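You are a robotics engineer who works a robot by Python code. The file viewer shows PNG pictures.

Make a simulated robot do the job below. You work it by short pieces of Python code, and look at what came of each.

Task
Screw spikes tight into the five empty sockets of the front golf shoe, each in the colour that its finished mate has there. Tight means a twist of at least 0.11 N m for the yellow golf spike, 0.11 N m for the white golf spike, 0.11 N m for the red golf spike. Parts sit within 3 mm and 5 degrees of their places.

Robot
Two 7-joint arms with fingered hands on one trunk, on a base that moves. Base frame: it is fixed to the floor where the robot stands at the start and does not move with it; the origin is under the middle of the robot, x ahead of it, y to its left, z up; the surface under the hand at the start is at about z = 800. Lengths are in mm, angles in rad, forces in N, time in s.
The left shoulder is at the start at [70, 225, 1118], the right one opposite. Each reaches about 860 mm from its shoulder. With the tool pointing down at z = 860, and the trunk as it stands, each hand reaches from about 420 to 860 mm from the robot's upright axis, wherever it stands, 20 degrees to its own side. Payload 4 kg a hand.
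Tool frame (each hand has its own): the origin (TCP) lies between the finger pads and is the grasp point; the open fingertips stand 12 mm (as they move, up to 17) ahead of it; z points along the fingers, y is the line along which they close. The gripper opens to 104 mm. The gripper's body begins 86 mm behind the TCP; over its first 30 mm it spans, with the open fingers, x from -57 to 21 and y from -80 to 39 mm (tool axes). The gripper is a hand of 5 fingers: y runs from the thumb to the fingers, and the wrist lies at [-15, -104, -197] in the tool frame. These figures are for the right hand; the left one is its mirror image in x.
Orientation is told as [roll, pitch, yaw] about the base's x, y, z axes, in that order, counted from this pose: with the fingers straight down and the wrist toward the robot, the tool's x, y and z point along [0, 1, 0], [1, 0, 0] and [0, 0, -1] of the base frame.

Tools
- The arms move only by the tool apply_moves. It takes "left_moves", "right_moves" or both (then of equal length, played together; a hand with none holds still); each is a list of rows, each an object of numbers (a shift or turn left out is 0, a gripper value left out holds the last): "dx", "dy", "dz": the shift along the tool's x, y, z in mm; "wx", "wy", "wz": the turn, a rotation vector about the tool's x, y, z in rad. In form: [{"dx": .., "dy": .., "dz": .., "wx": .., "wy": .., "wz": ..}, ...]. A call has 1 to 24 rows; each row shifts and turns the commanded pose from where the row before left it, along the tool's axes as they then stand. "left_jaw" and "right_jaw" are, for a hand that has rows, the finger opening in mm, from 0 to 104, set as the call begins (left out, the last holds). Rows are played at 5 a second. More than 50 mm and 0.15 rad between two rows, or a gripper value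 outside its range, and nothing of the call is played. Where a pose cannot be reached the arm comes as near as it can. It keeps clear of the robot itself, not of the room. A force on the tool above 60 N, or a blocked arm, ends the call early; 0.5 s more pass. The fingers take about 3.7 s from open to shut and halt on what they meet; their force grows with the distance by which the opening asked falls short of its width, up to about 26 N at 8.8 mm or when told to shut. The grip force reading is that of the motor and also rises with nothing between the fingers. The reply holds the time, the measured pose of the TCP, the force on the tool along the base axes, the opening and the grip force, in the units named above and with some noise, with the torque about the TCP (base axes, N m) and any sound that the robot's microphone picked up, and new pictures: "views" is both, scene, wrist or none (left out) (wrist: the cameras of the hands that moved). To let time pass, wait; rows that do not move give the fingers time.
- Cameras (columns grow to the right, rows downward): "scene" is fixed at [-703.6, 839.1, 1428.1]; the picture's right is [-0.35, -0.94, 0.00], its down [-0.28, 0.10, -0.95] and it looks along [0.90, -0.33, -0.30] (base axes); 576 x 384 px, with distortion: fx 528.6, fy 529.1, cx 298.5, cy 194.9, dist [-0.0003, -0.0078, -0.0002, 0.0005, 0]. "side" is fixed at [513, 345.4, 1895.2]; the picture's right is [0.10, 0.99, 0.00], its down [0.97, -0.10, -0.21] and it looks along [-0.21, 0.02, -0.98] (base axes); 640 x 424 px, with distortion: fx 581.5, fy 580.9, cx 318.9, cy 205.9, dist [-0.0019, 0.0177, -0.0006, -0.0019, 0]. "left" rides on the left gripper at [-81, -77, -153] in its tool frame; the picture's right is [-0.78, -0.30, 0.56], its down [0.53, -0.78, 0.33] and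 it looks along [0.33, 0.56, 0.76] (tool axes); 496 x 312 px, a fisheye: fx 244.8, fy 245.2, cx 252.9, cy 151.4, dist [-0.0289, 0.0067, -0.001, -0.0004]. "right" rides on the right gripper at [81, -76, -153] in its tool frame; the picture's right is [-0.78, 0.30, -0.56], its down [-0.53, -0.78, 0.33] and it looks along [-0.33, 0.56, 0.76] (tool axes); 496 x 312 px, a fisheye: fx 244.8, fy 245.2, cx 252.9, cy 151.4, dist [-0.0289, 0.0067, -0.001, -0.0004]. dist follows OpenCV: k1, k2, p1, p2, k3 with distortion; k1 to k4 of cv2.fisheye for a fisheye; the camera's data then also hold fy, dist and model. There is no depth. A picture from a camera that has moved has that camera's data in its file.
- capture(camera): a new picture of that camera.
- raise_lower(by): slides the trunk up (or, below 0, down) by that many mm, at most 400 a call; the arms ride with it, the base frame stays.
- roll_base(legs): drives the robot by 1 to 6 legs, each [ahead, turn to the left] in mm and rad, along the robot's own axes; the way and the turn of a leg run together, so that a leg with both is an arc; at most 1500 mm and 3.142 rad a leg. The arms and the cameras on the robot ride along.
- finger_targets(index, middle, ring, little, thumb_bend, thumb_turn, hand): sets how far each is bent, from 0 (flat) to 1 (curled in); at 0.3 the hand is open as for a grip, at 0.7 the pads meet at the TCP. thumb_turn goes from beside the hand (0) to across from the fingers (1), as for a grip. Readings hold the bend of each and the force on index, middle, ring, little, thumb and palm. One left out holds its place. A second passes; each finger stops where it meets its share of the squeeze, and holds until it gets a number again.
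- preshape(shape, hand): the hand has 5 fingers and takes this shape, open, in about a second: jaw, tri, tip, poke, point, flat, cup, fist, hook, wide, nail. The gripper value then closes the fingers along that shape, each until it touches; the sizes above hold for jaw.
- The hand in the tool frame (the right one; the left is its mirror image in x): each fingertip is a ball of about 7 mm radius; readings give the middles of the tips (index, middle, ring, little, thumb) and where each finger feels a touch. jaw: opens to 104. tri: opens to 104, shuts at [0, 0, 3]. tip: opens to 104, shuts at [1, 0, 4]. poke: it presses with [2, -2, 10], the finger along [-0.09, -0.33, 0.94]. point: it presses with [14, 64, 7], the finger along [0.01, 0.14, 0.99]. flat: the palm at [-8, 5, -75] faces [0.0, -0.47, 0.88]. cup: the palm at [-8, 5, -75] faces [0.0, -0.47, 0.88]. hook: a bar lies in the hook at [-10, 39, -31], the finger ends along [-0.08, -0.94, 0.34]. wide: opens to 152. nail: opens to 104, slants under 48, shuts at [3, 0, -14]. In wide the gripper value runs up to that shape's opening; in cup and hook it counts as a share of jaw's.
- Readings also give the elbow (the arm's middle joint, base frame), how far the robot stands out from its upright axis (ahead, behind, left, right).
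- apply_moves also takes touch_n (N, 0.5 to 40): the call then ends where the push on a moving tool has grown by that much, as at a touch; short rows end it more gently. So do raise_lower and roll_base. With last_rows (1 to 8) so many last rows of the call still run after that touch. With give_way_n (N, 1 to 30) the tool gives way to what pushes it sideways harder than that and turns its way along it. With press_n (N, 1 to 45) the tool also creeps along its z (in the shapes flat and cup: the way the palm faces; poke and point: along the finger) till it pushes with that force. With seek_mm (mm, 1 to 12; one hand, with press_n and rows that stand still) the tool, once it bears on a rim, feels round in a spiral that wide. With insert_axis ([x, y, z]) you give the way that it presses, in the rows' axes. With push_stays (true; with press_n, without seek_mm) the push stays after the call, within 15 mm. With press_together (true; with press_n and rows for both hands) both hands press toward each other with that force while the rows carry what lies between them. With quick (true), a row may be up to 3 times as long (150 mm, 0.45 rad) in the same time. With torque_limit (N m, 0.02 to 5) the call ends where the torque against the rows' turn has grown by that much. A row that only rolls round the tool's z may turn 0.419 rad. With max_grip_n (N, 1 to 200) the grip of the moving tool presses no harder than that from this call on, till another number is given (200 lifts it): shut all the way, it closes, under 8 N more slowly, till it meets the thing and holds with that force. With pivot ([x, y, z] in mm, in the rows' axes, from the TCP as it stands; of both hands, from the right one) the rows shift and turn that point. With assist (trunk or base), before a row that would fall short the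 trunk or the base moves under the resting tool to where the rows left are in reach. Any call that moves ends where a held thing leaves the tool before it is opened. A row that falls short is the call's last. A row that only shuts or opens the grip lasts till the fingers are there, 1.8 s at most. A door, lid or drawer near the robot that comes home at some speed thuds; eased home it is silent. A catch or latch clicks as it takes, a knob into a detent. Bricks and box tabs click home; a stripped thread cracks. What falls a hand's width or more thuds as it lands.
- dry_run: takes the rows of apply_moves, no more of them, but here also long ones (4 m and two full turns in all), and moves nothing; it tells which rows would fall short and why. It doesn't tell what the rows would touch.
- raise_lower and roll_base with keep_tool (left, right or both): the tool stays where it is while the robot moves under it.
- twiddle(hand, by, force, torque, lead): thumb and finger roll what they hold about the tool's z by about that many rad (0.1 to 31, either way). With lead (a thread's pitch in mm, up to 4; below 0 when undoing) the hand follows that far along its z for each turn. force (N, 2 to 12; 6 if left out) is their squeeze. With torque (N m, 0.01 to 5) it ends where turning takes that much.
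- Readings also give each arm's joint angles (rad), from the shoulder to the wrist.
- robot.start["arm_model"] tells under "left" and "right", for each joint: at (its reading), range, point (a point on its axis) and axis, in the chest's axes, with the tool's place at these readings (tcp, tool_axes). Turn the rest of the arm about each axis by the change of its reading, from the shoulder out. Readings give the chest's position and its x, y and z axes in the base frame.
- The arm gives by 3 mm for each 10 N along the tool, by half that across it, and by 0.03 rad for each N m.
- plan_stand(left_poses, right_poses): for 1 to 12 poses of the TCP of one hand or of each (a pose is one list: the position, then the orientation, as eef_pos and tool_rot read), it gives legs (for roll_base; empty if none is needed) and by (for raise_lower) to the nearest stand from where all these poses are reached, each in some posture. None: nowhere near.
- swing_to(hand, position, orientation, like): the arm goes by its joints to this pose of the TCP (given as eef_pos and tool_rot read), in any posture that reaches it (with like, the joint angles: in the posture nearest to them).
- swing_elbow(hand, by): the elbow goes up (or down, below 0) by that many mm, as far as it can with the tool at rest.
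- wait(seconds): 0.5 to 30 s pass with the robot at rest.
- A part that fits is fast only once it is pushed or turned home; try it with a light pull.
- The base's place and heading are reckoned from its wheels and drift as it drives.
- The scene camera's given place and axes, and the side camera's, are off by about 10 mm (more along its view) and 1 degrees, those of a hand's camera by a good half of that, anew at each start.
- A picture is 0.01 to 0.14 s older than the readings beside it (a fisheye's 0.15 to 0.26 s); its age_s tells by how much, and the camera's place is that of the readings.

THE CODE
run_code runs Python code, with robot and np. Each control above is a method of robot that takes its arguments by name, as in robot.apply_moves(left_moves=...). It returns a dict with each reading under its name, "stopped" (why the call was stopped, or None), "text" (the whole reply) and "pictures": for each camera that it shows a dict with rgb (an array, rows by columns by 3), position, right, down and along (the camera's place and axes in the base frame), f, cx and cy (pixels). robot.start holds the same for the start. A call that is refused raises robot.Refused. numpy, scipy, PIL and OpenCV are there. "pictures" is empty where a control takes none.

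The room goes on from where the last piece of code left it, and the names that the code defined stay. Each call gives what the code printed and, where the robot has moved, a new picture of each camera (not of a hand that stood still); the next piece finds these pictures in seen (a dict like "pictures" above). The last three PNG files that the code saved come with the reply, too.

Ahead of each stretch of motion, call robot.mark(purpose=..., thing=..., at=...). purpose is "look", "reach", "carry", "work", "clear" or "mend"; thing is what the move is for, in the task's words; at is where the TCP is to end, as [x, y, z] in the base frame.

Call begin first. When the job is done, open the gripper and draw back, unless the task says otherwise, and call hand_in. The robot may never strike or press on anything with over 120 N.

Request:
begin()

```text
The code runs in /workdir/runs/start0.
clock: 0.0
left_eef_pos: [335.7, 431.4, 1215.5]
left_tool_rot: [-0.001, 0.0, -0.002]
left_force: [0.4, 0.4, 0.4]
left_wrist_torque: [-0.01, 0.0, 0.01]
left_gripper_width: 103.5
left_gripper_force: 0.1
left_shape: jaw
left_bend: [0.3, 0.3, 0.3, 0.3, 0.3, 0.97]
left_finger forces: [0.0, 0.0, 0.0, 0.0, 0.0, 0.0]
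left_fingertips: [[-6.2, 57.9, 3.2], [11.8, 59.2, 3.9], [28.3, 59.8, -0.2], [43.0, 58.0, -18.8], [0.1, -59.1, 2.2]]
left_joint angles: [0.75, 2.007, 0.009, 1.911, 2.019, -1.536, 0.312]
left_elbow: [-9.9, 522.8, 1236.4]
right_eef_pos: [434.5, 80.3, 1187.9]
right_tool_rot: [0.0, 0.0, 0.0]
right_force: [0.0, -0.2, 0.7]
right_wrist_torque: [-0.02, 0.0, -0.01]
right_gripper_width: 103.8
right_gripper_force: 0.1
right_shape: jaw
right_bend: [0.3, 0.3, 0.3, 0.3, 0.3, 0.97]
right_finger forces: [0.0, 0.0, 0.1, 0.0, 0.1, 0.0]
right_fingertips: [[5.9, 58.0, 2.6], [-11.8, 58.4, 4.3], [-28.3, 58.3, -0.1], [-43.2, 57.0, -18.6], [0.2, -59.3, 2.4]]
right_joint angles: [2.168, 0.089, -1.34, 1.613, -1.611, 1.798, -1.628]
right_elbow: [340.7, -237.5, 1307.1]
trunk travel left (down, up): [-613.0, 327.0]
robot x, y, heading: [-0.9, -0.3, 0.003]
stands out: [510.0, 270.0, 599.0, 308.0]
chest position: [-0.3, -0.1, 1118.6]
chest axes: [[1.0, 0.0, -0.0001], [0.0, 1.0, -0.0002], [0.0001, 0.0002, 1.0]]
at 0 s; pictures: scene, right, left, side
```

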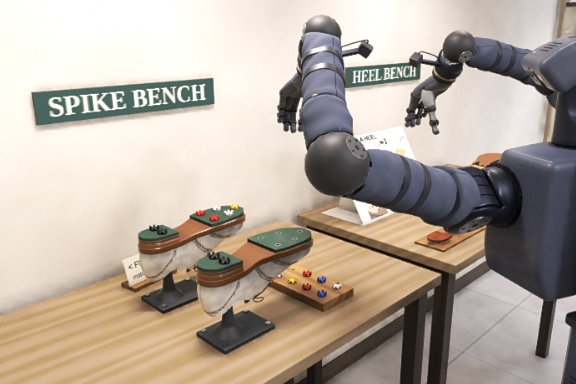

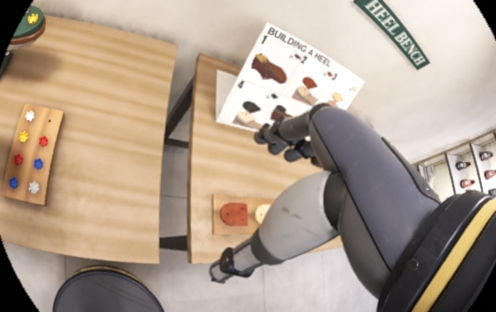

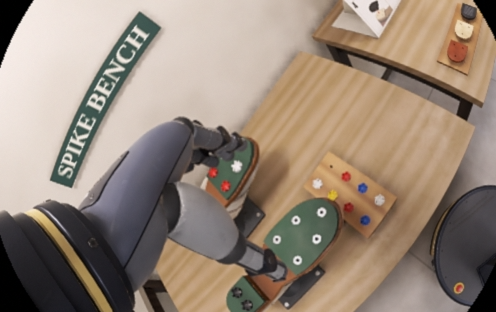

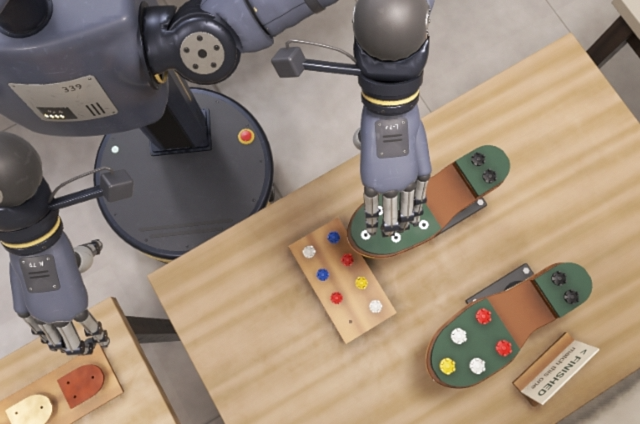

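```python
from PIL import Image
import cv2, json
S=robot.start
print(S.keys())
for k,p in S['pictures'].items():
    print(k,{a:(b if a!='rgb' else b.shape) for a,b in p.items()})
print(S['arm_model'])
def save(p,name,box=None,s=3):
    im=Image.fromarray(p['rgb'] if isinstance(p,dict) else p)
    if box: im=im.crop(box)
    im=im.resize((int(im.width*s),int(im.height*s)),Image.LANCZOS); im.save(name)
P0=S['pictures']
save(P0['side'],'a.png',(270,130,620,424),4)
save(P0['scene'],'b.png',(110,180,370,370),5)
save(P0['left'],'c.png',(190,110,410,312),5)
```

```text
dict_keys(['stopped', 'text', 'clock', 'left_eef_pos', 'left_tool_rot', 'left_force', 'left_wrist_torque', 'left_gripper_width', 'left_gripper_force', 'left_shape', 'left_bend', 'left_finger forces', 'left_fingertips', 'left_joint angles', 'left_elbow', 'right_eef_pos', 'right_tool_rot', 'right_force', 'right_wrist_torque', 'right_gripper_width', 'right_gripper_force', 'right_shape', 'right_bend', 'right_finger forces', 'right_fingertips', 'right_joint angles', 'right_elbow', 'trunk travel left (down, up)', 'robot x, y, heading', 'stands out', 'chest position', 'chest axes', 'pictures', 'arm_model'])
scene {'position': array([-703.6,  839.1, 1428.1]), 'right': array([-0.3461, -0.9382,  0.    ]), 'down': array([-0.2797,  0.1032, -0.9545]), 'along': array([ 0.8955, -0.3303, -0.2982]), 'f': 528.6, 'cx': 298.5, 'cy': 194.9, 'fy': 529.1, 'dist': array([-0.0003, -0.0078, -0.0002,  0.0005,  0.    ]), 'model': 'radial', 'age_s': 0.092, 'rgb': (384, 576, 3)}
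right {'position': array([ 356.5,  160.8, 1339.3]), 'right': array([ 0.2953, -0.7759,  0.5575]), 'down': array([-0.7764, -0.5349, -0.3333]), 'along': array([ 0.5568, -0.3344, -0.7604]), 'f': 244.8, 'cx': 252.9, 'cy': 151.4, 'fy': 245.2, 'dist': array([-0.0289,  0.0067, -0.001 , -0.0004]), 'model': 'fisheye', 'age_s': 0.209, 'rgb': (312, 496, 3)}
left {'position': array([ 260.1,  350.3, 1369. ]), 'right': array([-0.2953, -0.7763, -0.5569]), 'down': array([-0.778 ,  0.5338, -0.3314]), 'along': array([ 0.5546,  0.3354, -0.7615]), 'f': 244.8, 'cx': 252.9, 'cy': 151.4, 'fy': 245.2, 'dist': array([-0.0289,  0.0067, -0.001 , -0.0004]), 'model': 'fisheye', 'age_s': 0.222, 'rgb': (312, 496, 3)}
side {'position': array([ 513. ,  345.4, 1895.2]), 'right': array([0.1038, 0.9946, 0.    ]), 'down': array([ 0.9719, -0.1015, -0.2124]), 'along': array([-0.2113,  0.0221, -0.9772]), 'f': 581.5, 'cx': 318.9, 'cy': 205.9, 'fy': 580.9, 'dist': array([-0.0019,  0.0177, -0.0006, -0.0019,  0.    ]), 'model': 'radial', 'age_s': 0.072, 'rgb': (424, 640, 3)}
{'left': {'at': [0.75014, 2.00748, 0.0096, 1.91183, 2.01935, -1.53659, 0.31189], 'range': [[-1.15192, 2.96706], [-0.40143, 2.56563], [-2.56563, 2.56563], [0.03491, 2.51327], [-2.86234, 2.86234], [-2.00713, 2.00713], [-3.00197, 3.00197]], 'point': [[69.9, 154.8, 0.1], [69.9, 224.8, 0.1], [41.3, 314.5, 30.8], [-10.8, 523.7, 116.0], [66.0, 510.3, 180.5], [230.5, 445.6, 295.4], [263.6, 445.6, 251.5]], 'axis': [[0.0, -1.0, -0.0002], [0.7315, -0.0001, 0.6819], [0.2884, -0.9061, -0.3095], [0.6249, 0.423, -0.6562], [-0.7802, 0.307, -0.5451], [-0.2448, -0.9516, -0.1856], [-0.6021, -0.0009, 0.7985]], 'slides': [False, False, False, False, False, False, False], 'tcp': [335.0, 430.8, 98.2], 'tool_axes': [[-0.0002, 1.0, 0.001], [1.0, 0.0002, 0.0003], [0.0003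, 0.001, -1.0]]}, 'right': {'at': [2.16735, 0.08919, -1.34059, 1.61216, -1.61146, 1.79839, -1.62857], 'range': [[-1.15192, 2.96706], [-0.40143, 2.56563], [-2.56563, 2.56563], [0.03491, 2.51327], [-2.86234, 2.86234], [-2.00713, 2.00713], [-3.00197, 3.00197]], 'point': [[69.9, -155.2, 0.0], [69.9, -225.2, 0.0], [151.4, -234.1, 55.4], [340.6, -235.3, 189.5], [348.0, -139.8, 222.1], [328.9, 65.3, 267.3], [362.0, 65.3, 223.4]], 'axis': [[0.0, -1.0, -0.0002], [0.562, 0.0002, -0.8272], [0.8239, -0.0891, 0.5597], [-0.5639, -0.2274, 0.7939], [-0.0906, 0.9726, 0.2143], [-0.7972, 0.0581, -0.6009], [0.6019, 0.0001, -0.7986]], 'slides': [False, False, False, False, False, False, False], 'tcp': [433.4, 80.3, 70.1], 'tool_axes': [[0.0002, 1.0, 0.0002], [1.0, -0.0002, 0.0001], [0.0001, 0.0002, -1.0]]}}
at 0 s; pictures: a.png, b.png, c.png
```

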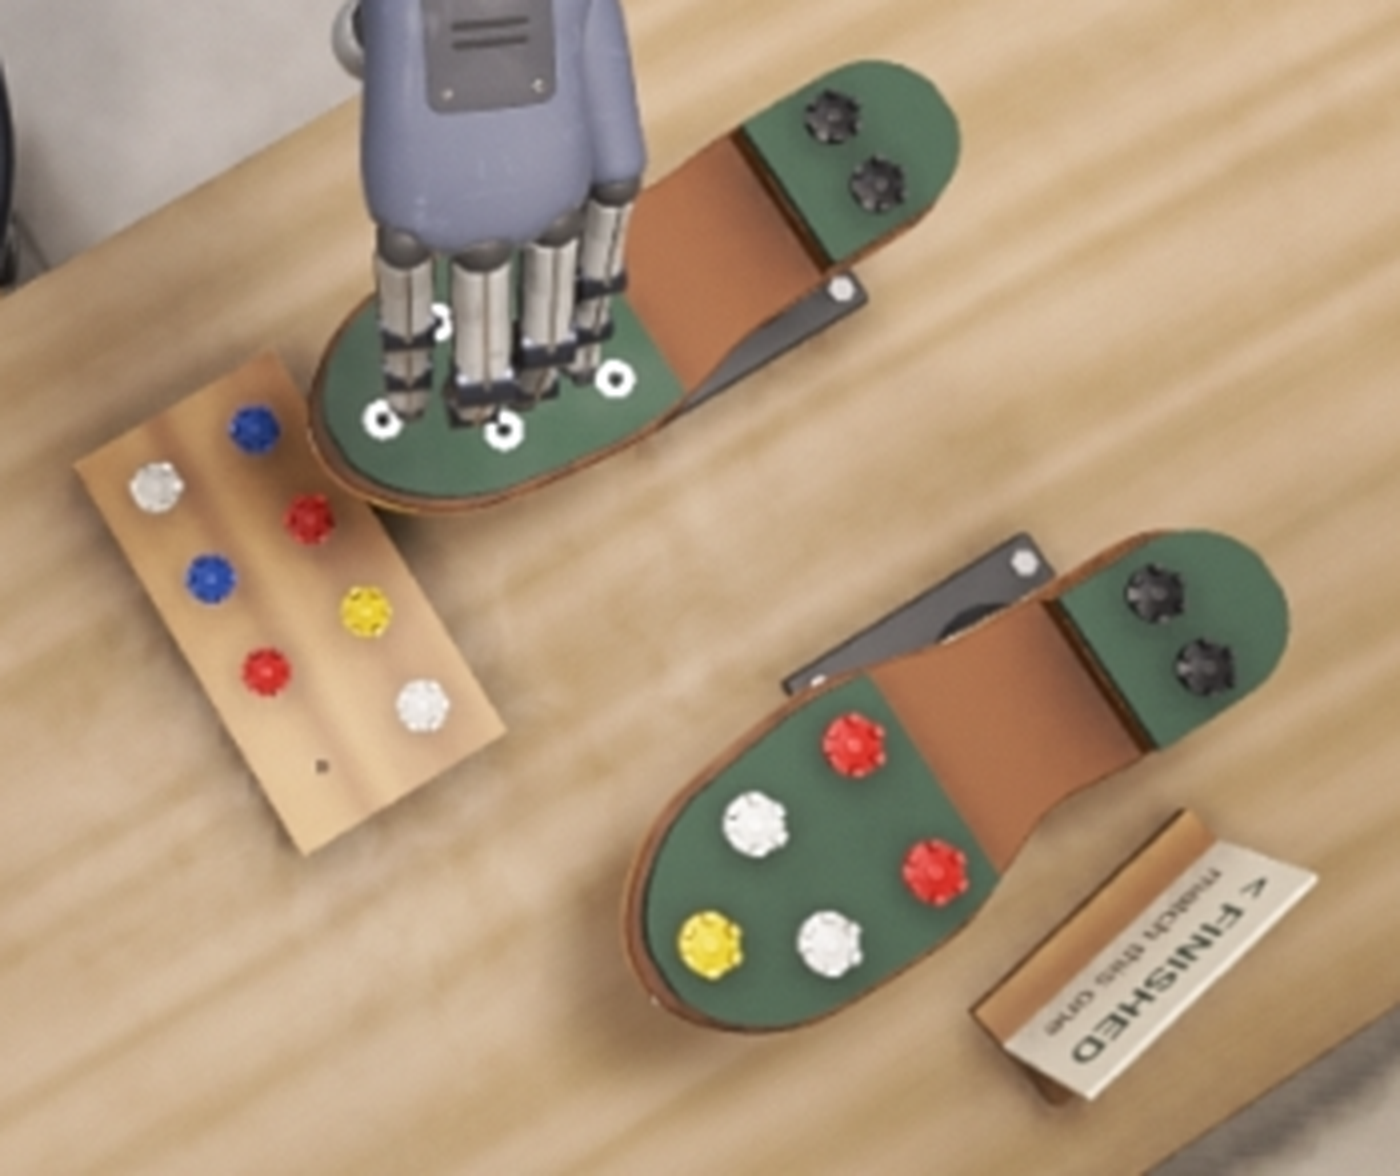

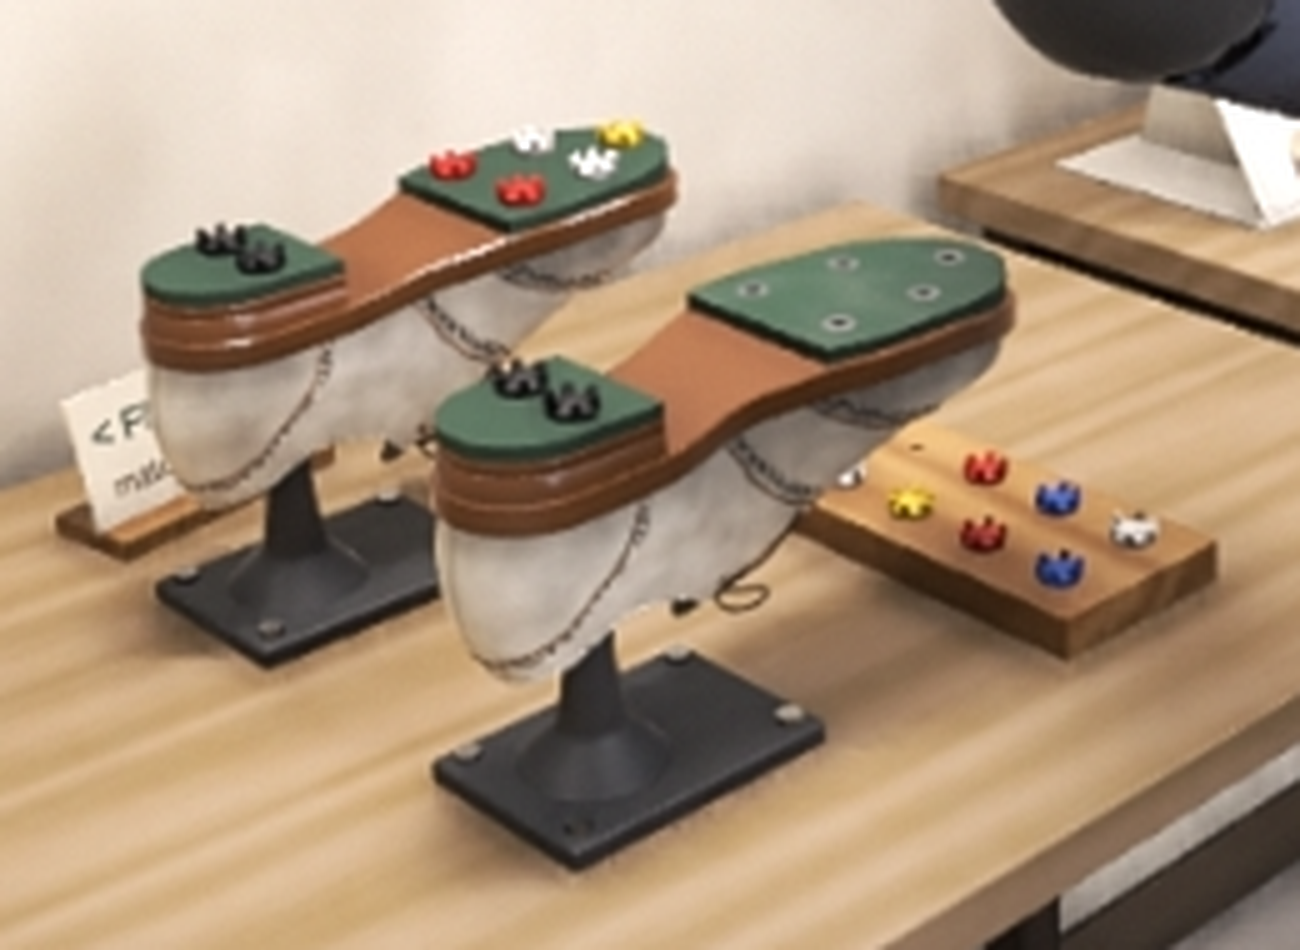

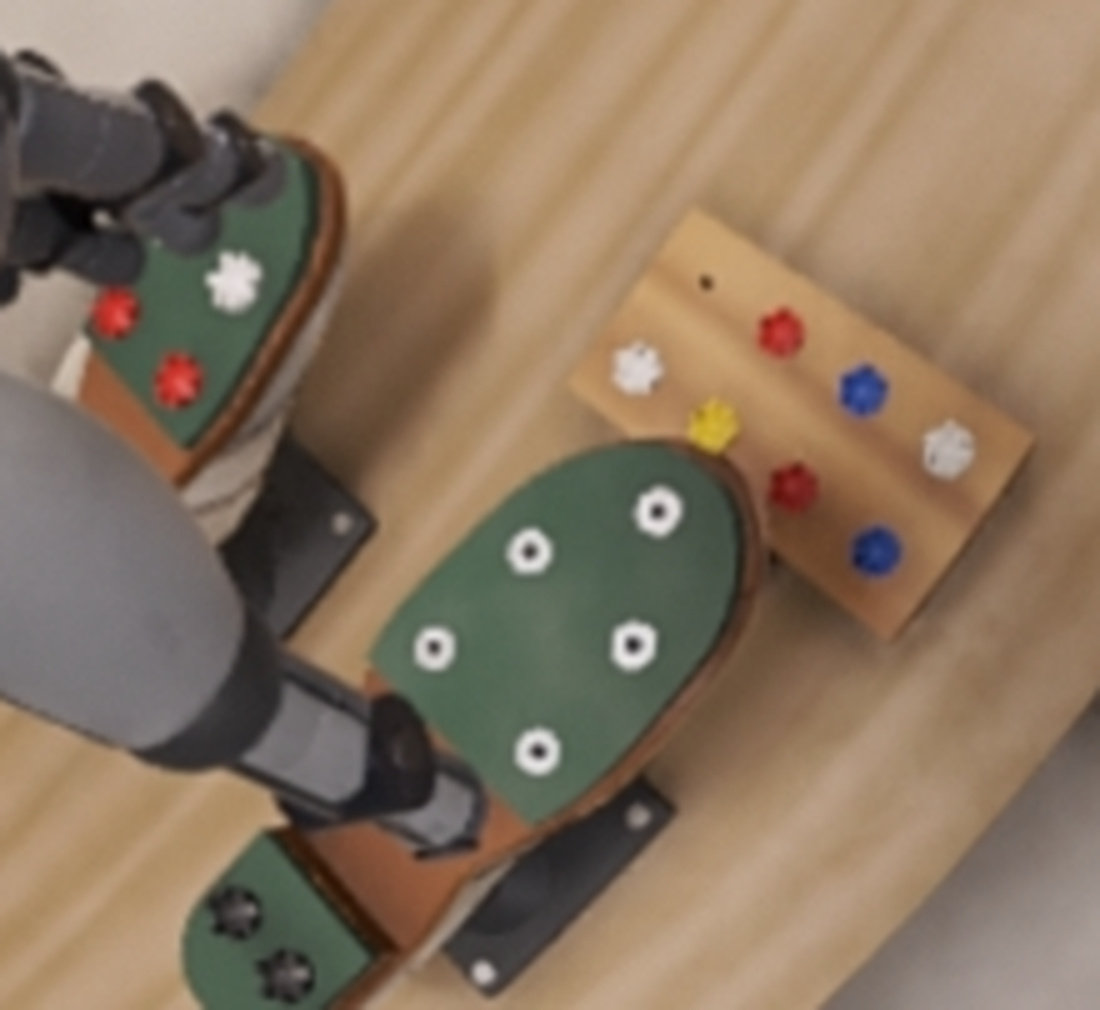

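```python
from scipy.spatial.transform import Rotation as Rot
from scipy.optimize import least_squares
np.set_printoptions(precision=2,suppress=True,linewidth=160)
def camR(p): 
    M=np.array([p['right'],p['down'],p['along']],float)
    U,_,Vt=np.linalg.svd(M); return U@Vt
def K(p): return np.array([[p['f'],0,p['cx']],[0,p['fy'],p['cy']],[0,0,1.]])
def projc(p,Xc):
    Xc=np.atleast_2d(Xc).astype(float)
    if p['model']=='fisheye':
        r=np.hypot(Xc[:,0],Xc[:,1])+1e-12; th=np.arctan2(r,Xc[:,2]); k=p['dist']
        td=th*(1+k[0]*th**2+k[1]*th**4+k[2]*th**6+k[3]*th**8)
        return np.c_[p['f']*td*Xc[:,0]/r+p['cx'],p['fy']*td*Xc[:,1]/r+p['cy']]
    return cv2.projectPoints(Xc.reshape(-1,1,3),np.zeros(3),np.zeros(3),K(p),np.array(p['dist'],float))[0].reshape(-1,2)
def proj(p,X):
    return projc(p,(np.atleast_2d(X)-p['position'])@camR(p).T)
def rayc(p,uv):
    uv=np.array(uv,float).reshape(-1,1,2)
    if p['model']=='fisheye': n=cv2.fisheye.undistortPoints(uv,K(p),np.array(p['dist'],float).reshape(4,1))
    else: n=cv2.undistortPoints(uv,K(p),np.array(p['dist'],float))
    d=np.c_[n.reshape(-1,2),np.ones(len(n))]; return d/np.linalg.norm(d,axis=1,keepdims=True)
def ray(p,uv): return rayc(p,uv)@camR(p)
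def onz(p,uv,z):
    d=ray(p,uv); return p['position']+d*((z-p['position'][2])/d[:,2:3])
def tri(obs):
    A=np.zeros((3,3));b=np.zeros(3)
    for p,uv in obs:
        d=ray(p,uv)[0];M=np.eye(3)-np.outer(d,d);A+=M;b+=M@p['position']
    X=np.linalg.solve(A,b)
    return X,[np.round(proj(p,X)[0]-uv,1) for p,uv in obs]
def avg(cam,n=6):
    ps=[]
    for i in range(n):
        r=robot.capture(camera=cam); ps.append(r['pictures'][cam])
    q=dict(ps[-1]); q['rgb']=np.clip(np.mean([p['rgb'].astype(float) for p in ps],0)+.5,0,255).astype(np.uint8)
    for k in ['position','right','down','along']: q[k]=np.mean([p[k] for p in ps],0)
    q['r']=r
    return q
r=robot.capture(camera='left'); print(r.keys()); print(r['text'])
A0={c:avg(c) for c in ['scene','side','left','right']}
save(A0['right'],'a.png',(0,0,120,230),5)
save(A0['scene'],'b.png',(230,210,370,320),9)
save(A0['left'],'c.png',(260,140,400,280),8)
print(A0['left']['position'],A0['left']['r'].get('clock'))
```

```text
dict_keys(['stopped', 'text', 'taken', 'pictures'])
taken
[ 260.1  350.3 1369. ] None
at 0 s; pictures: a.png, b.png, c.png
```

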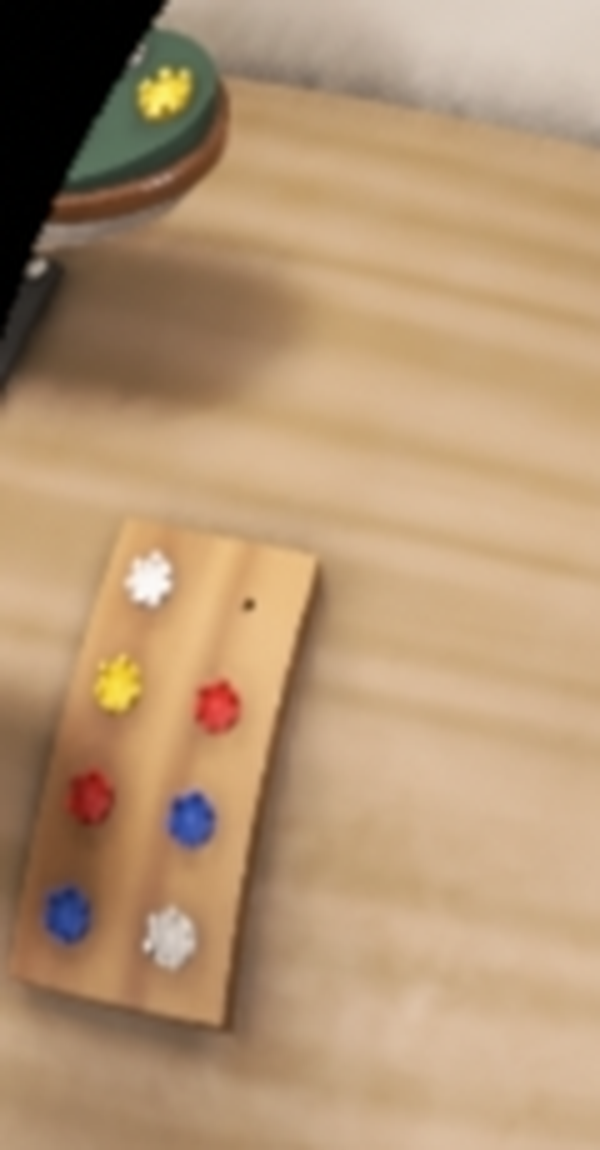

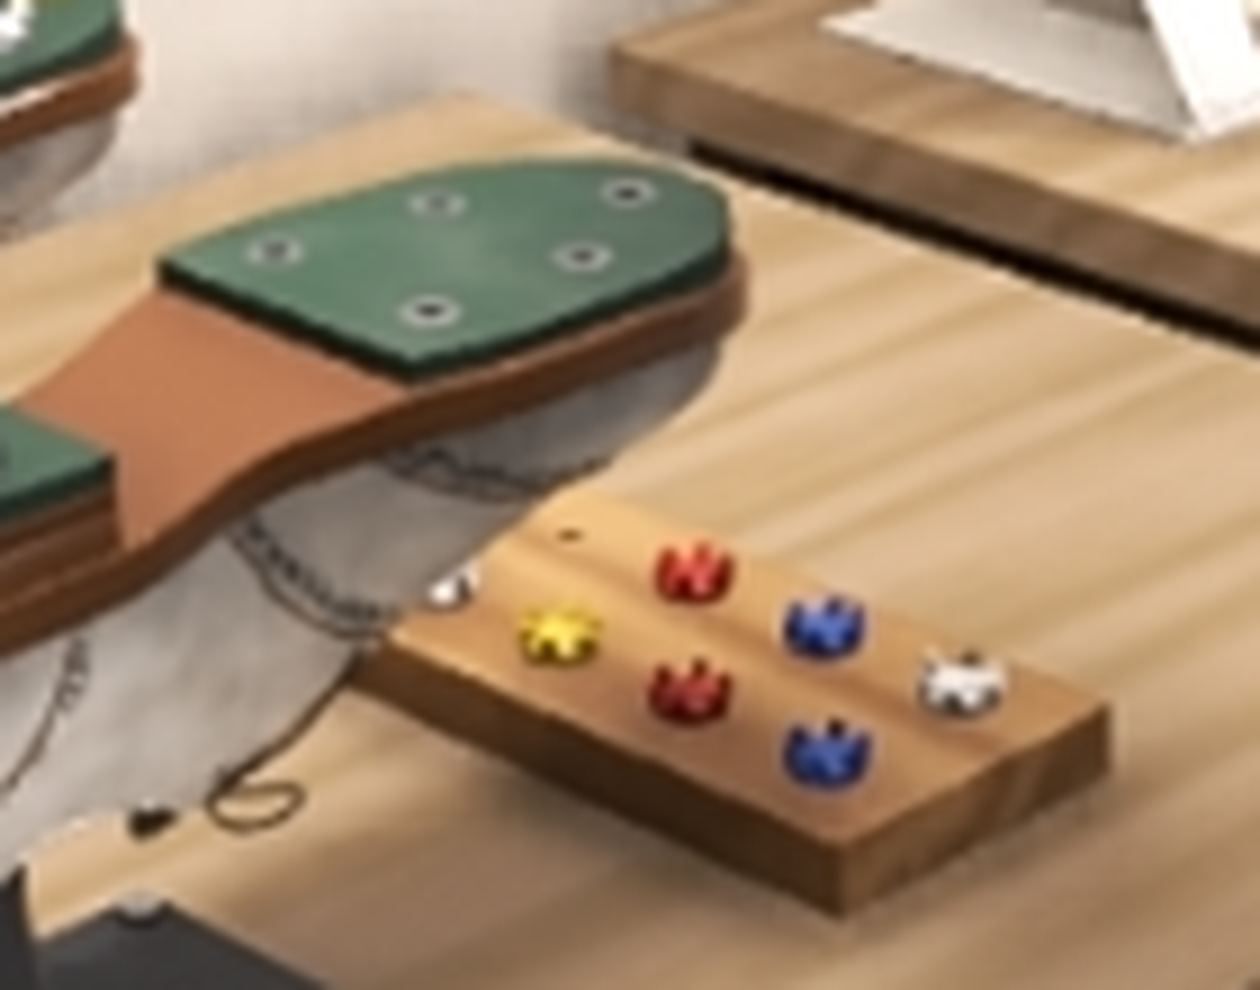

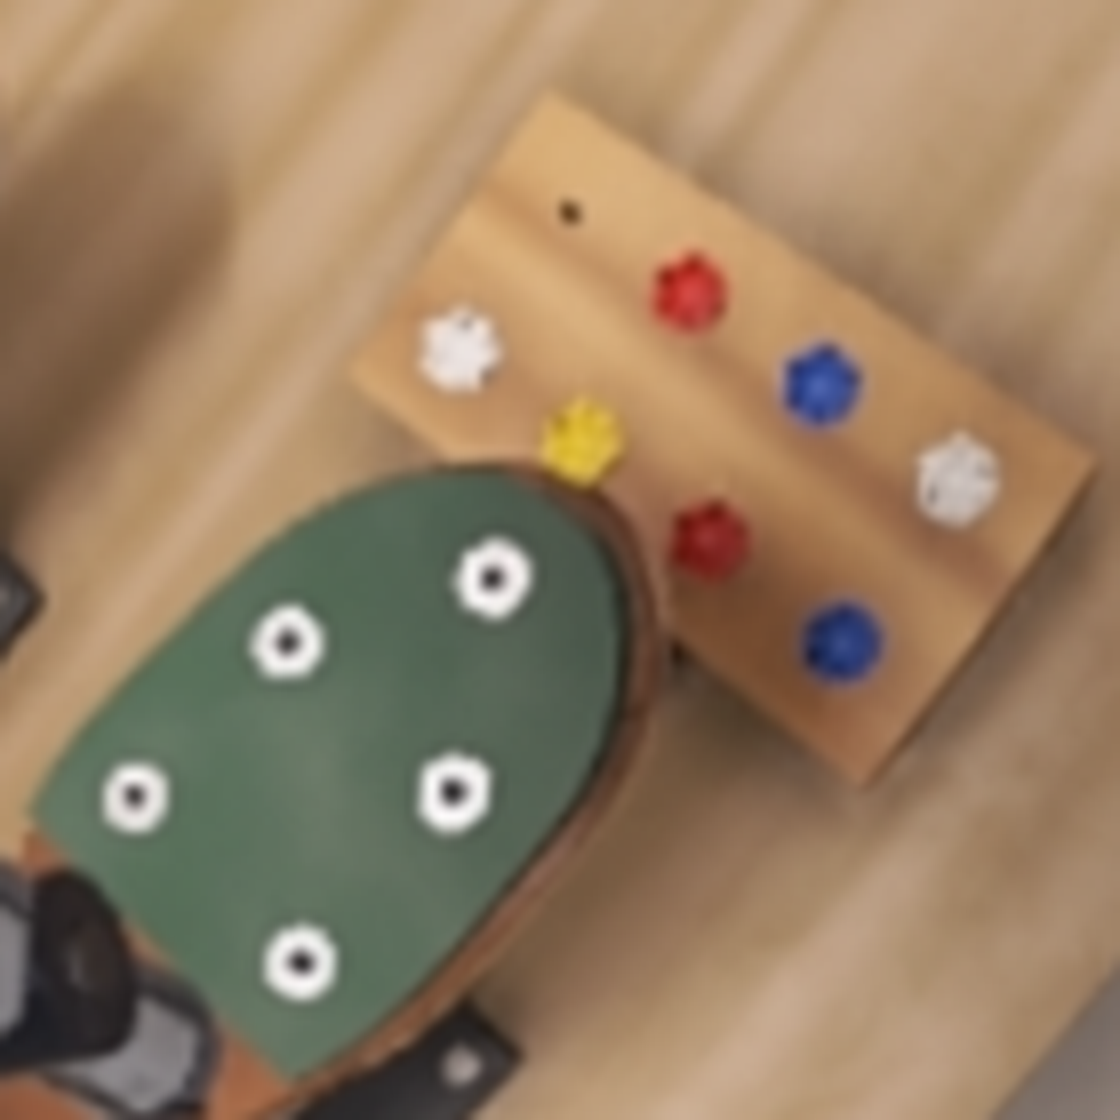

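```python
def cv_(d,x0,y0,s): return {k:np.array([v[0]/s+x0-.5,v[1]/s+y0-.5]) for k,v in d.items()}
O={}
O['left']=cv_(dict(T=(492,578),MF=(288,642),MN=(453,792),BF=(135,796),BN=(301,962),H=(569,212),c1=(550,90),c2=(1097,458),c3=(862,787),c4=(350,372),W1=(460,350),Y=(582,440),R1=(710,540),B1=(841,643),R2=(689,293),B2=(821,385),W2=(957,481)),260,140,8)
O['left'].update(cv_(dict(mWN=(234,282),mRN=(178,380),mRF=(114,313),k1=(236,912),k2=(286,975)),190,110,5))
O['scene']=cv_(dict(T=(627,193),MF=(437,203),MN=(582,257),BF=(274,250),BN=(429,310),H=(569,535),c2=(1110,703),c3=(843,848),Y=(560,635),R1=(690,695),B1=(826,757),R2=(694,573),B2=(824,628),W2=(961,685)),230,210,9)
O['scene'].update(cv_(dict(mY=(620,133),mWN=(594,161),mWF=(531,139),mRN=(520,190),mRF=(452,165),k1=(519,378),k2=(572,402)),110,180,5))
O['side']=cv_(dict(T=(382,420),MF=(504,430),BF=(615,379),H=(322,766),c1=(305,855),c2=(75,465),c3=(272,348),c4=(507,732),W1=(423,705),Y=(366,611),R1=(309,519),B1=(254,429),R2=(266,671),B2=(211,578),W2=(156,487),mY=(710,944),mWN=(756,824),mWF=(830,943),mRN=(855,744),mRF=(936,872),k1=(878,184),k2=(832,117)),270,130,4)
O['right']=cv_(dict(H=(249,604),c1=(320,557),c2=(224,1027),c3=(12,975),c4=(127,518),W1=(149,579),Y=(118,684),R1=(90,797),B1=(68,915),R2=(217,707),B2=(191,820),W2=(170,938),mY=(165,94)),0,0,5)
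names=sorted({k for c in O for k in O[c]})
X0={}
for n in names:
    X0[n],e=tri([(A0[c],O[c][n]) for c in O if n in O[c]]); print(n,X0[n],e)
def corr(p,v):
    q=dict(p); R=camR(p)
    q['position']=p['position']+v[:3]@R
    R2=Rot.from_rotvec(v[3:6]).as_matrix().T@R
    q['right'],q['down'],q['along']=R2
    return q
cams=list(O)
def res(x):
    out=[]
    Xs=x[24:].reshape(-1,3)
    for i,c in enumerate(cams):
        v=x[6*i:6*i+6]; q=corr(A0[c],v)
        idx=[names.index(n) for n in O[c]]
        w=np.array([1/.15 if n in('T','MF','MN','BF','BN','H') else 1/.35 for n in O[c]])
        out+=list(((proj(q,Xs[idx])-np.array(list(O[c].values())))*w[:,None]).ravel())
        k=1 if c in('scene','side') else .55
        out+=list(v[:3]/(k*np.array([6,6,9])))+list(v[3:]/(k*.011))
    return np.array(out)
sol=least_squares(res,np.r_[np.zeros(24),np.array([X0[n] for n in names]).ravel()],x_scale='jac')
print(sol.cost)
for i,c in enumerate(cams): print(c,sol.x[6*i:6*i+3],np.degrees(sol.x[6*i+3:6*i+6]))
X1=dict(zip(names,sol.x[24:].reshape(-1,3)))
for n in names: print(n,X1[n])
C=np.linalg.inv(sol.jac.T@sol.jac); print(np.sqrt(np.diag(C))[24:30])
```

```text
B1 [338.38 395.46 827.79] [array([ 1.4, -2.1]), array([0.6, 0.4]), array([ 2.9, -2.9]), array([ 0.8, -1.2])]
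B2 [405.33 367.92 828.63] [array([ 1.1, -2.1]), array([0.7, 0.7]), array([ 2.7, -2.9]), array([ 0.7, -1.4])]
BF [359.68 535.11 982.59] [array([ 0.5, -2.9]), array([1.7, 0.7]), array([ 3.7, -2.4])]
BN [305.64 514.87 985.77] [array([-0.7, -0. ]), array([0.5, 0.2])]
H [495.55 409.81 823.  ] [array([ 0.6, -2.3]), array([1.2, 0.9]), array([ 3.2, -2.5]), array([ 0.4, -0.9])]
MF [375.5  487.92 982.9 ] [array([ 0.6, -3.1]), array([1.3, 0.7]), array([ 3.6, -2.4])]
MN [324.6  469.57 986.23] [array([-0.3, -0. ]), array([0.2, 0.1])]
R1 [383.15 416.24 827.87] [array([ 1.1, -1.9]), array([0.8, 0.4]), array([ 3. , -2.8]), array([ 0.8, -1. ])]
R2 [450.29 388.77 828.19] [array([ 1. , -2.1]), array([0.9, 0.8]), array([ 3. , -2.7]), array([ 0.6, -1.3])]
T [366.34 440.33 982.75] [array([ 1.1, -3.5]), array([1. , 0.6]), array([ 3.7, -2.4])]
W1 [473.14 458.35 824.65] [array([ 1.1, -1.6]), array([ 3.1, -2.5]), array([1., 0.])]
W2 [360.67 346.97 829.26] [array([ 1.2, -2.1]), array([0.4, 0.5]), array([ 2.7, -3. ]), array([ 0.9, -1.3])]
Y [428.39 437.21 828.04] [array([ 0.8, -1.8]), array([0.9, 0.5]), array([ 3. , -2.5]), array([ 0.7, -0.9])]
c1 [535.5  397.56 813.46] [array([ 1. , -1.3]), array([ 3. , -1.6]), array([0.7, 0.2])]
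c2 [345.77 309.37 823.79] [array([ 1.3, -2.2]), array([0.3, 0.7]), array([ 2. , -2.9]), array([ 0.5, -1.8])]
c3 [300.27 407.6  823.42] [array([ 1.4, -2.1]), array([0.2, 0.2]), array([ 2.5, -2.8]), array([ 0.7, -0.8])]
c4 [488.81 495.04 818.37] [array([ 0.7, -1.6]), array([ 2.7, -2.6]), array([1. , 0.3])]
k1 [291.89 652.82 985.19] [array([ 0.2, -2. ]), array([2.5, 0.8]), array([ 4. , -2.1])]
k2 [261.81 638.23 985.57] [array([ 0.6, -2.1]), array([2.2, 0.5]), array([ 3.7, -2.2])]
mRF [563.02 631.5  984.1 ] [array([-0.1, -2.4]), array([2.2, 1.4]), array([ 5.1, -2.1])]
mRN [512.47 607.24 985.09] [array([-0.3, -2.3]), array([2.2, 1.3]), array([ 4.4, -1.9])]
mWF [588.66 584.73 986.6 ] [array([2.5, 0.6]), array([4.5, 0.8])]
mWN [537.92 564.61 986.63] [array([-0.1, -2.7]), array([2. , 1.3]), array([ 4.7, -2.2])]
mY [581.45 539.69 986.1 ] [array([2.3, 0.9]), array([ 4.3, -1.1]), array([ 1.3, -1.1])]
14.96970164014249
left [ 2.59 -1.99 -6.29] [-0.05 -0.13  0.12]
scene [-3.79  2.65  6.56] [-0.28  0.28  0.23]
side [ 6.23 -3.63 -9.53] [ 0.29 -0.01 -0.01]
right [-1.8  -0.34  2.7 ] [ 0.03 -0.13 -0.23]
B1 [334.37 397.2  822.26]
B2 [402.01 369.28 822.91]
BF [354.79 538.32 978.41]
BN [303.76 514.75 978.94]
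H [492.83 411.27 817.67]
MF [370.89 490.63 978.14]
MN [323.61 468.85 978.4 ]
R1 [379.56 418.03 822.46]
R2 [447.31 390.17 822.61]
T [361.61 442.53 977.6 ]
W1 [470.26 460.15 823.58]
W2 [356.98 348.25 823.49]
Y [425.12 439.07 822.82]
c1 [531.79 398.54 815.88]
c2 [341.87 310.43 817.84]
c3 [295.82 409.66 818.09]
c4 [486.27 497.63 816.03]
k1 [285.97 656.95 982.9 ]
k2 [255.45 642.54 983.18]
mRF [560.44 633.98 981.12]
mRN [509.31 610.08 981.9 ]
mWF [582.41 588.63 981.89]
mWN [535.25 566.97 982.81]
mY [577.96 542.91 980.72]
[3.34 3.11 5.46 3.5  3.11 5.57]
at 0 s; pictures: none, as the robot has not moved
```

```python
CV={c:sol.x[6*i:6*i+6].copy() for i,c in enumerate(cams)}
Q={c:corr(A0[c],CV[c]) for c in cams}
d=X1['W1']-X1['B1']; th=np.arctan2(d[1],d[0]); print(np.degrees(th))
U=np.array([np.cos(th),np.sin(th),0]);V=np.array([-np.sin(th),np.cos(th),0])
for n in names: print(n,round(X1[n]@U,1),round(X1[n]@V,1),round(X1[n][2],1))
def ortho(p,z,u0,u1,v0,v1,s=3):
    uu,vv=np.meshgrid(np.arange(u1,u0,-1/s),np.arange(v1,v0,-1/s),indexing='ij')
    X=uu.reshape(-1,1)*U+vv.reshape(-1,1)*V+[0,0,z]
    m=proj(p,X).reshape(uu.shape+(2,)).astype(np.float32)
    im=cv2.remap(p['rgb'],m[...,0],m[...,1],cv2.INTER_CUBIC)
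    return im,(lambda X:(int(round((v1-X@V)*s)),int(round((u1-X@U)*s))))
im,f=ortho(Q['side'],970,400,850,100,550,2.5)
for n in ['W1','Y','R1','B1','R2','B2','W2','H']:
    cv2.circle(im,f(X1[n]),28,(0,0,0),1); cv2.putText(im,n,f(X1[n]),0,.5,(0,0,0))
Image.fromarray(im).save('a.png')
save(A0['scene'],'b.png',(260,0,500,150),5)
i1=Image.fromarray(A0['side']['rgb']).crop((260,0,450,250)).resize((760,1000),Image.LANCZOS)
i2=Image.fromarray(A0['side']['rgb']).crop((0,120,150,370)).resize((600,1000),Image.LANCZOS)
Image.fromarray(np.hstack([i1,i2])).save('c.png')
```

```text
24.855693440275584
B1 470.4 219.9 822.3
B2 520.0 166.1 822.9
BF 548.2 339.3 978.4
BN 492.0 339.4 978.9
H 620.1 166.0 817.7
MF 542.8 289.3 978.1
MN 490.7 289.4 978.4
R1 520.1 219.8 822.5
R2 569.9 166.0 822.6
T 514.1 249.5 977.6
W1 620.1 219.9 823.6
W2 470.3 165.9 823.5
Y 570.3 219.7 822.8
c1 650.1 138.1 815.9
c2 440.7 138.0 817.8
c3 440.6 247.4 818.1
c4 650.4 247.1 816.0
k1 535.6 475.9 982.9
k2 501.9 475.6 983.2
mRF 775.0 339.7 981.1
mRN 718.6 339.5 981.9
mWF 775.9 289.3 981.9
mWN 724.0 289.5 982.8
mY 752.6 249.7 980.7
at 0 s; pictures: a.png, b.png, c.png
```

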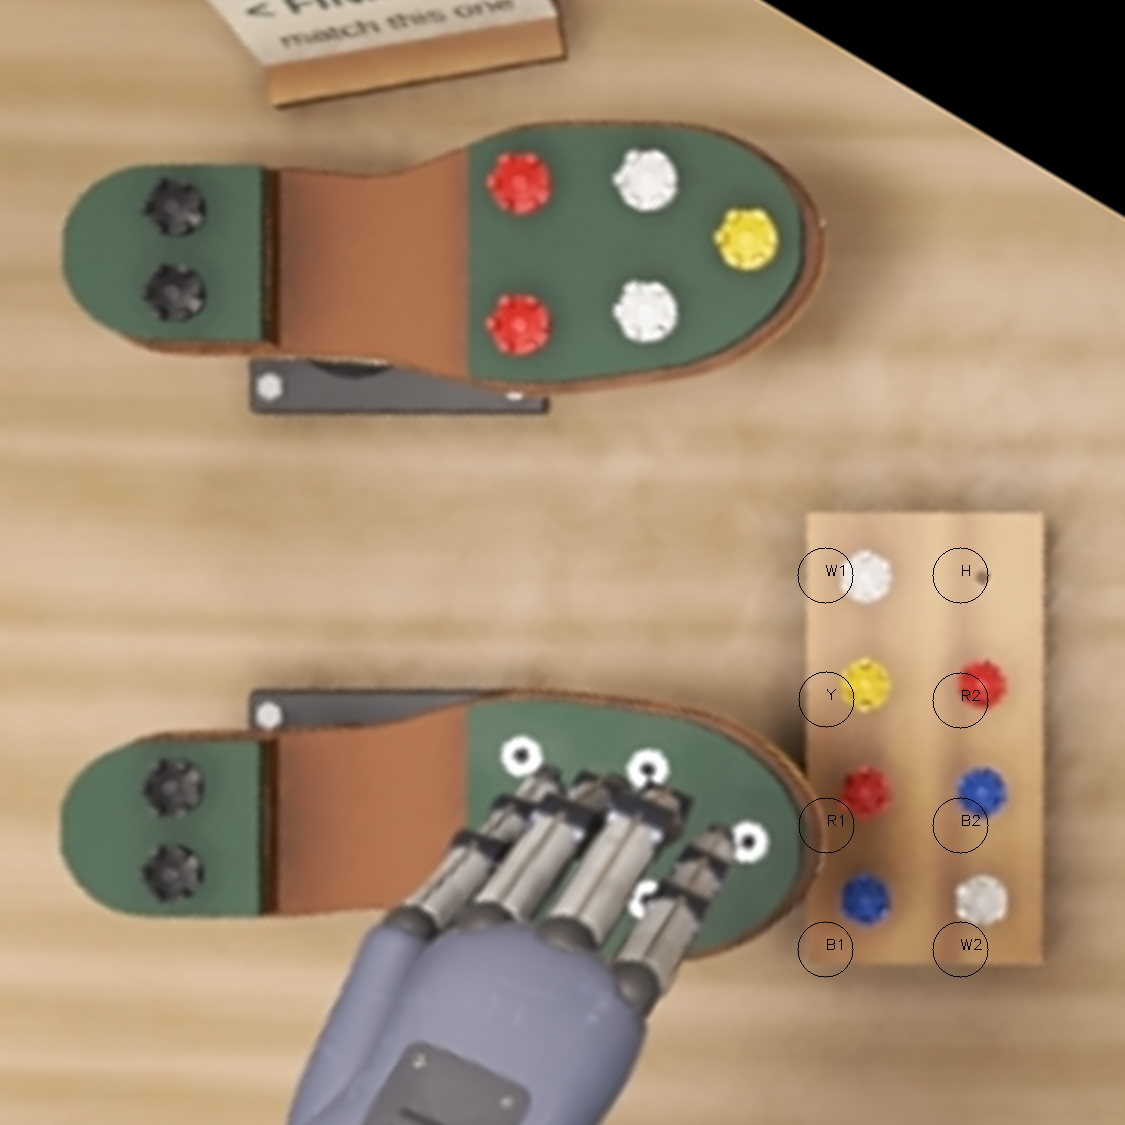

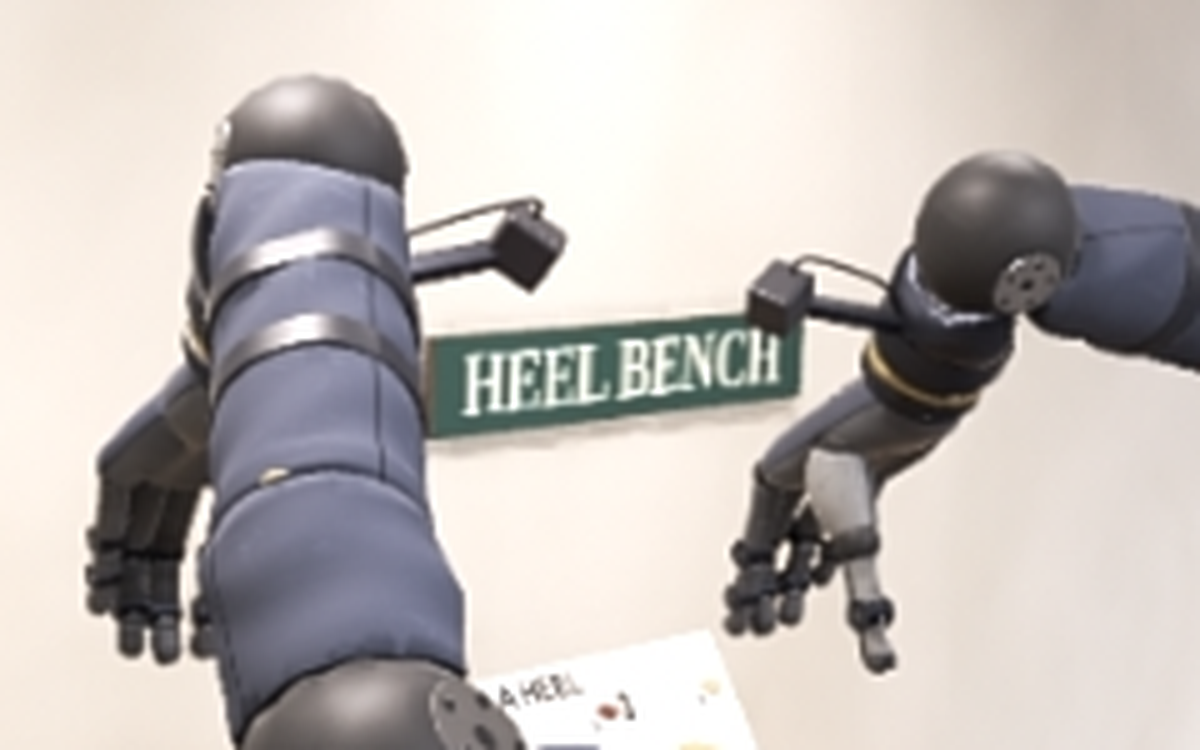

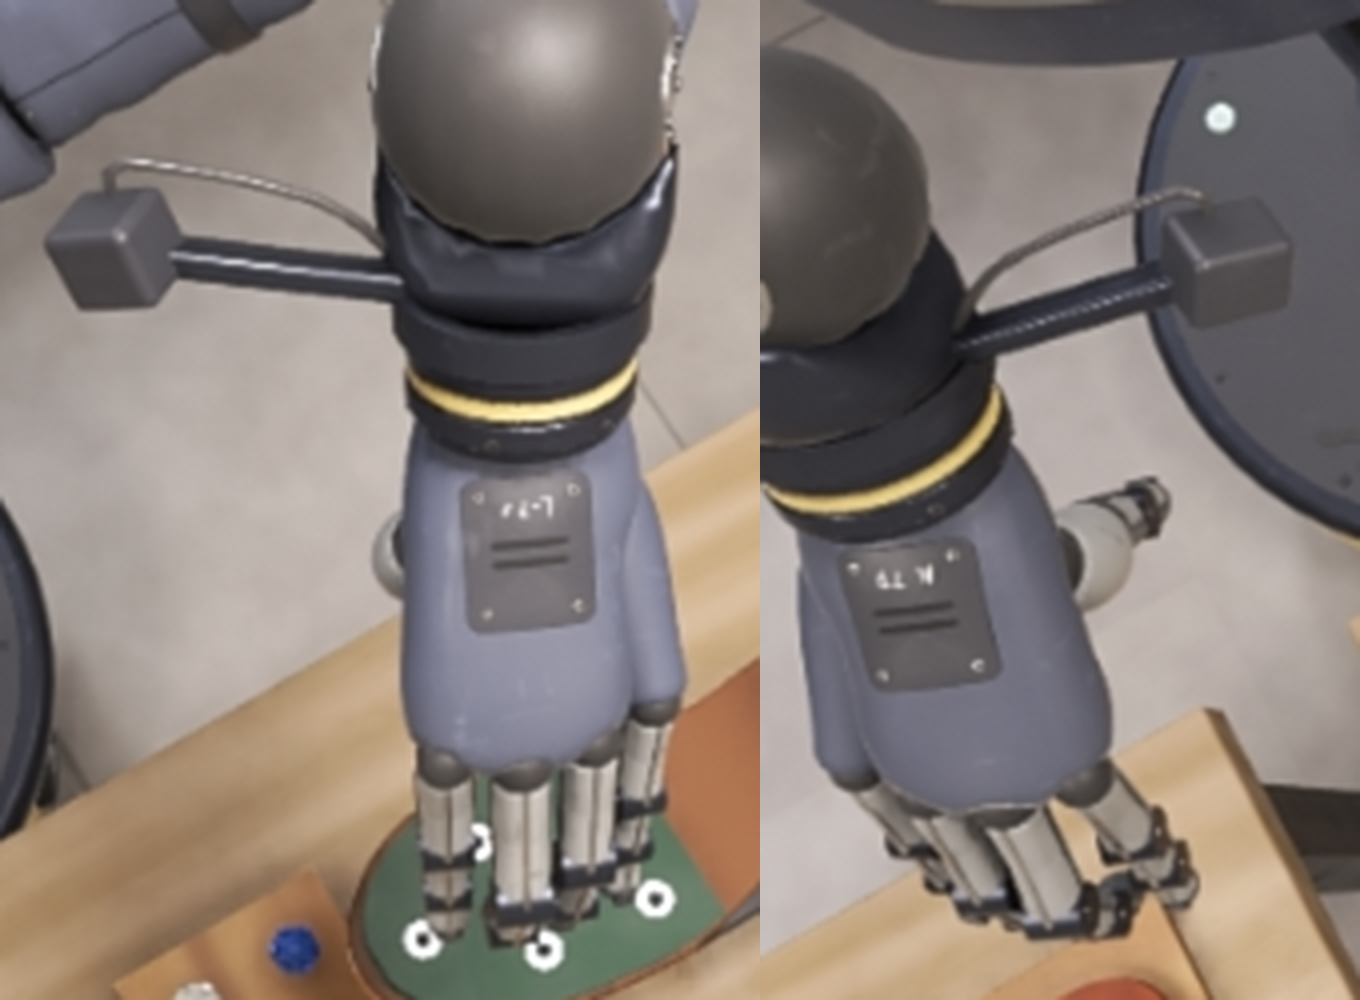

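```python
R0=np.array([[0,1,0],[1,0,0],[0,0,-1.]]).T
def rpy2R(r): return Rot.from_euler('xyz',r).as_matrix()@R0
def R2rpy(R): return Rot.from_matrix(R@R0.T).as_euler('xyz')
def Rphi(phi): return rpy2R([0,0,th+np.radians(phi)])
def W(u,v,z): return u*U+v*V+np.array([0,0,z])
def uvz(X): X=np.asarray(X); return np.stack([X@U,X@V,X[...,2]],-1)
last=S
def pose(r=None):
    r=r or last
    return np.array(r['left_eef_pos'],float),rpy2R(r['left_tool_rot'])
def rows_from(poses,start=None):
    p,R=start or pose(); rows=[]
    for q,Rq in poses:
        d=R.T@(q-p); w=Rot.from_matrix(R.T@Rq).as_rotvec()
        rows.append(dict(zip(['dx','dy','dz','wx','wy','wz'],map(float,np.r_[d,w])))); p,R=q,Rq
    return rows
for phi in (45,70,90,110):
    ps=[(W(540,170,1080),Rphi(phi)),(W(570,166,830),Rphi(phi)),(W(520,220,830),Rphi(phi)),(W(520,170,860),Rphi(phi)),(W(520,170,1020),Rphi(phi)),(W(492,339,990),Rphi(phi)),(W(548,339,990),Rphi(phi)),(W(514,250,990),Rphi(phi))]
    r=robot.dry_run(left_moves=rows_from(ps)); print(phi,r['text'])
print(r.keys())
```

```text
45 every row is in reach
left fingertips at the last pose, as now bent (base frame): [[386.0, 495.0, 988.0], [371.0, 502.0, 987.0], [355.0, 509.0, 991.0], [340.0, 511.0, 1010.0], [341.0, 387.0, 989.0]]
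70 every row is in reach
left fingertips at the last pose, as now bent (base frame): [[362.0, 501.0, 988.0], [345.0, 501.0, 987.0], [328.0, 500.0, 991.0], [313.0, 496.0, 1010.0], [366.0, 384.0, 989.0]]
90 every row is in reach
left fingertips at the last pose, as now bent (base frame): [[342.0, 498.0, 988.0], [326.0, 492.0, 987.0], [310.0, 486.0, 991.0], [298.0, 476.0, 1010.0], [386.0, 389.0, 989.0]]
110 left hand would fall short: row 4 (row 4: joint 2, 7 at its end (1 is at the shoulder); short by 29.0 mm and 0.017 rad; another posture of the arm reaches the last pose; with assist the robot looks for a place from which the rows are in reach)
left fingertips at the last pose, as now bent (base frame): [[324.0, 488.0, 988.0], [311.0, 477.0, 987.0], [299.0, 466.0, 991.0], [290.0, 453.0, 1010.0], [402.0, 401.0, 989.0]]
dict_keys(['stopped', 'text', 'left hand would fall short', 'left fingertips at the last pose, as now bent (base frame)', 'pictures'])
at 0 s; pictures: scene, side
```

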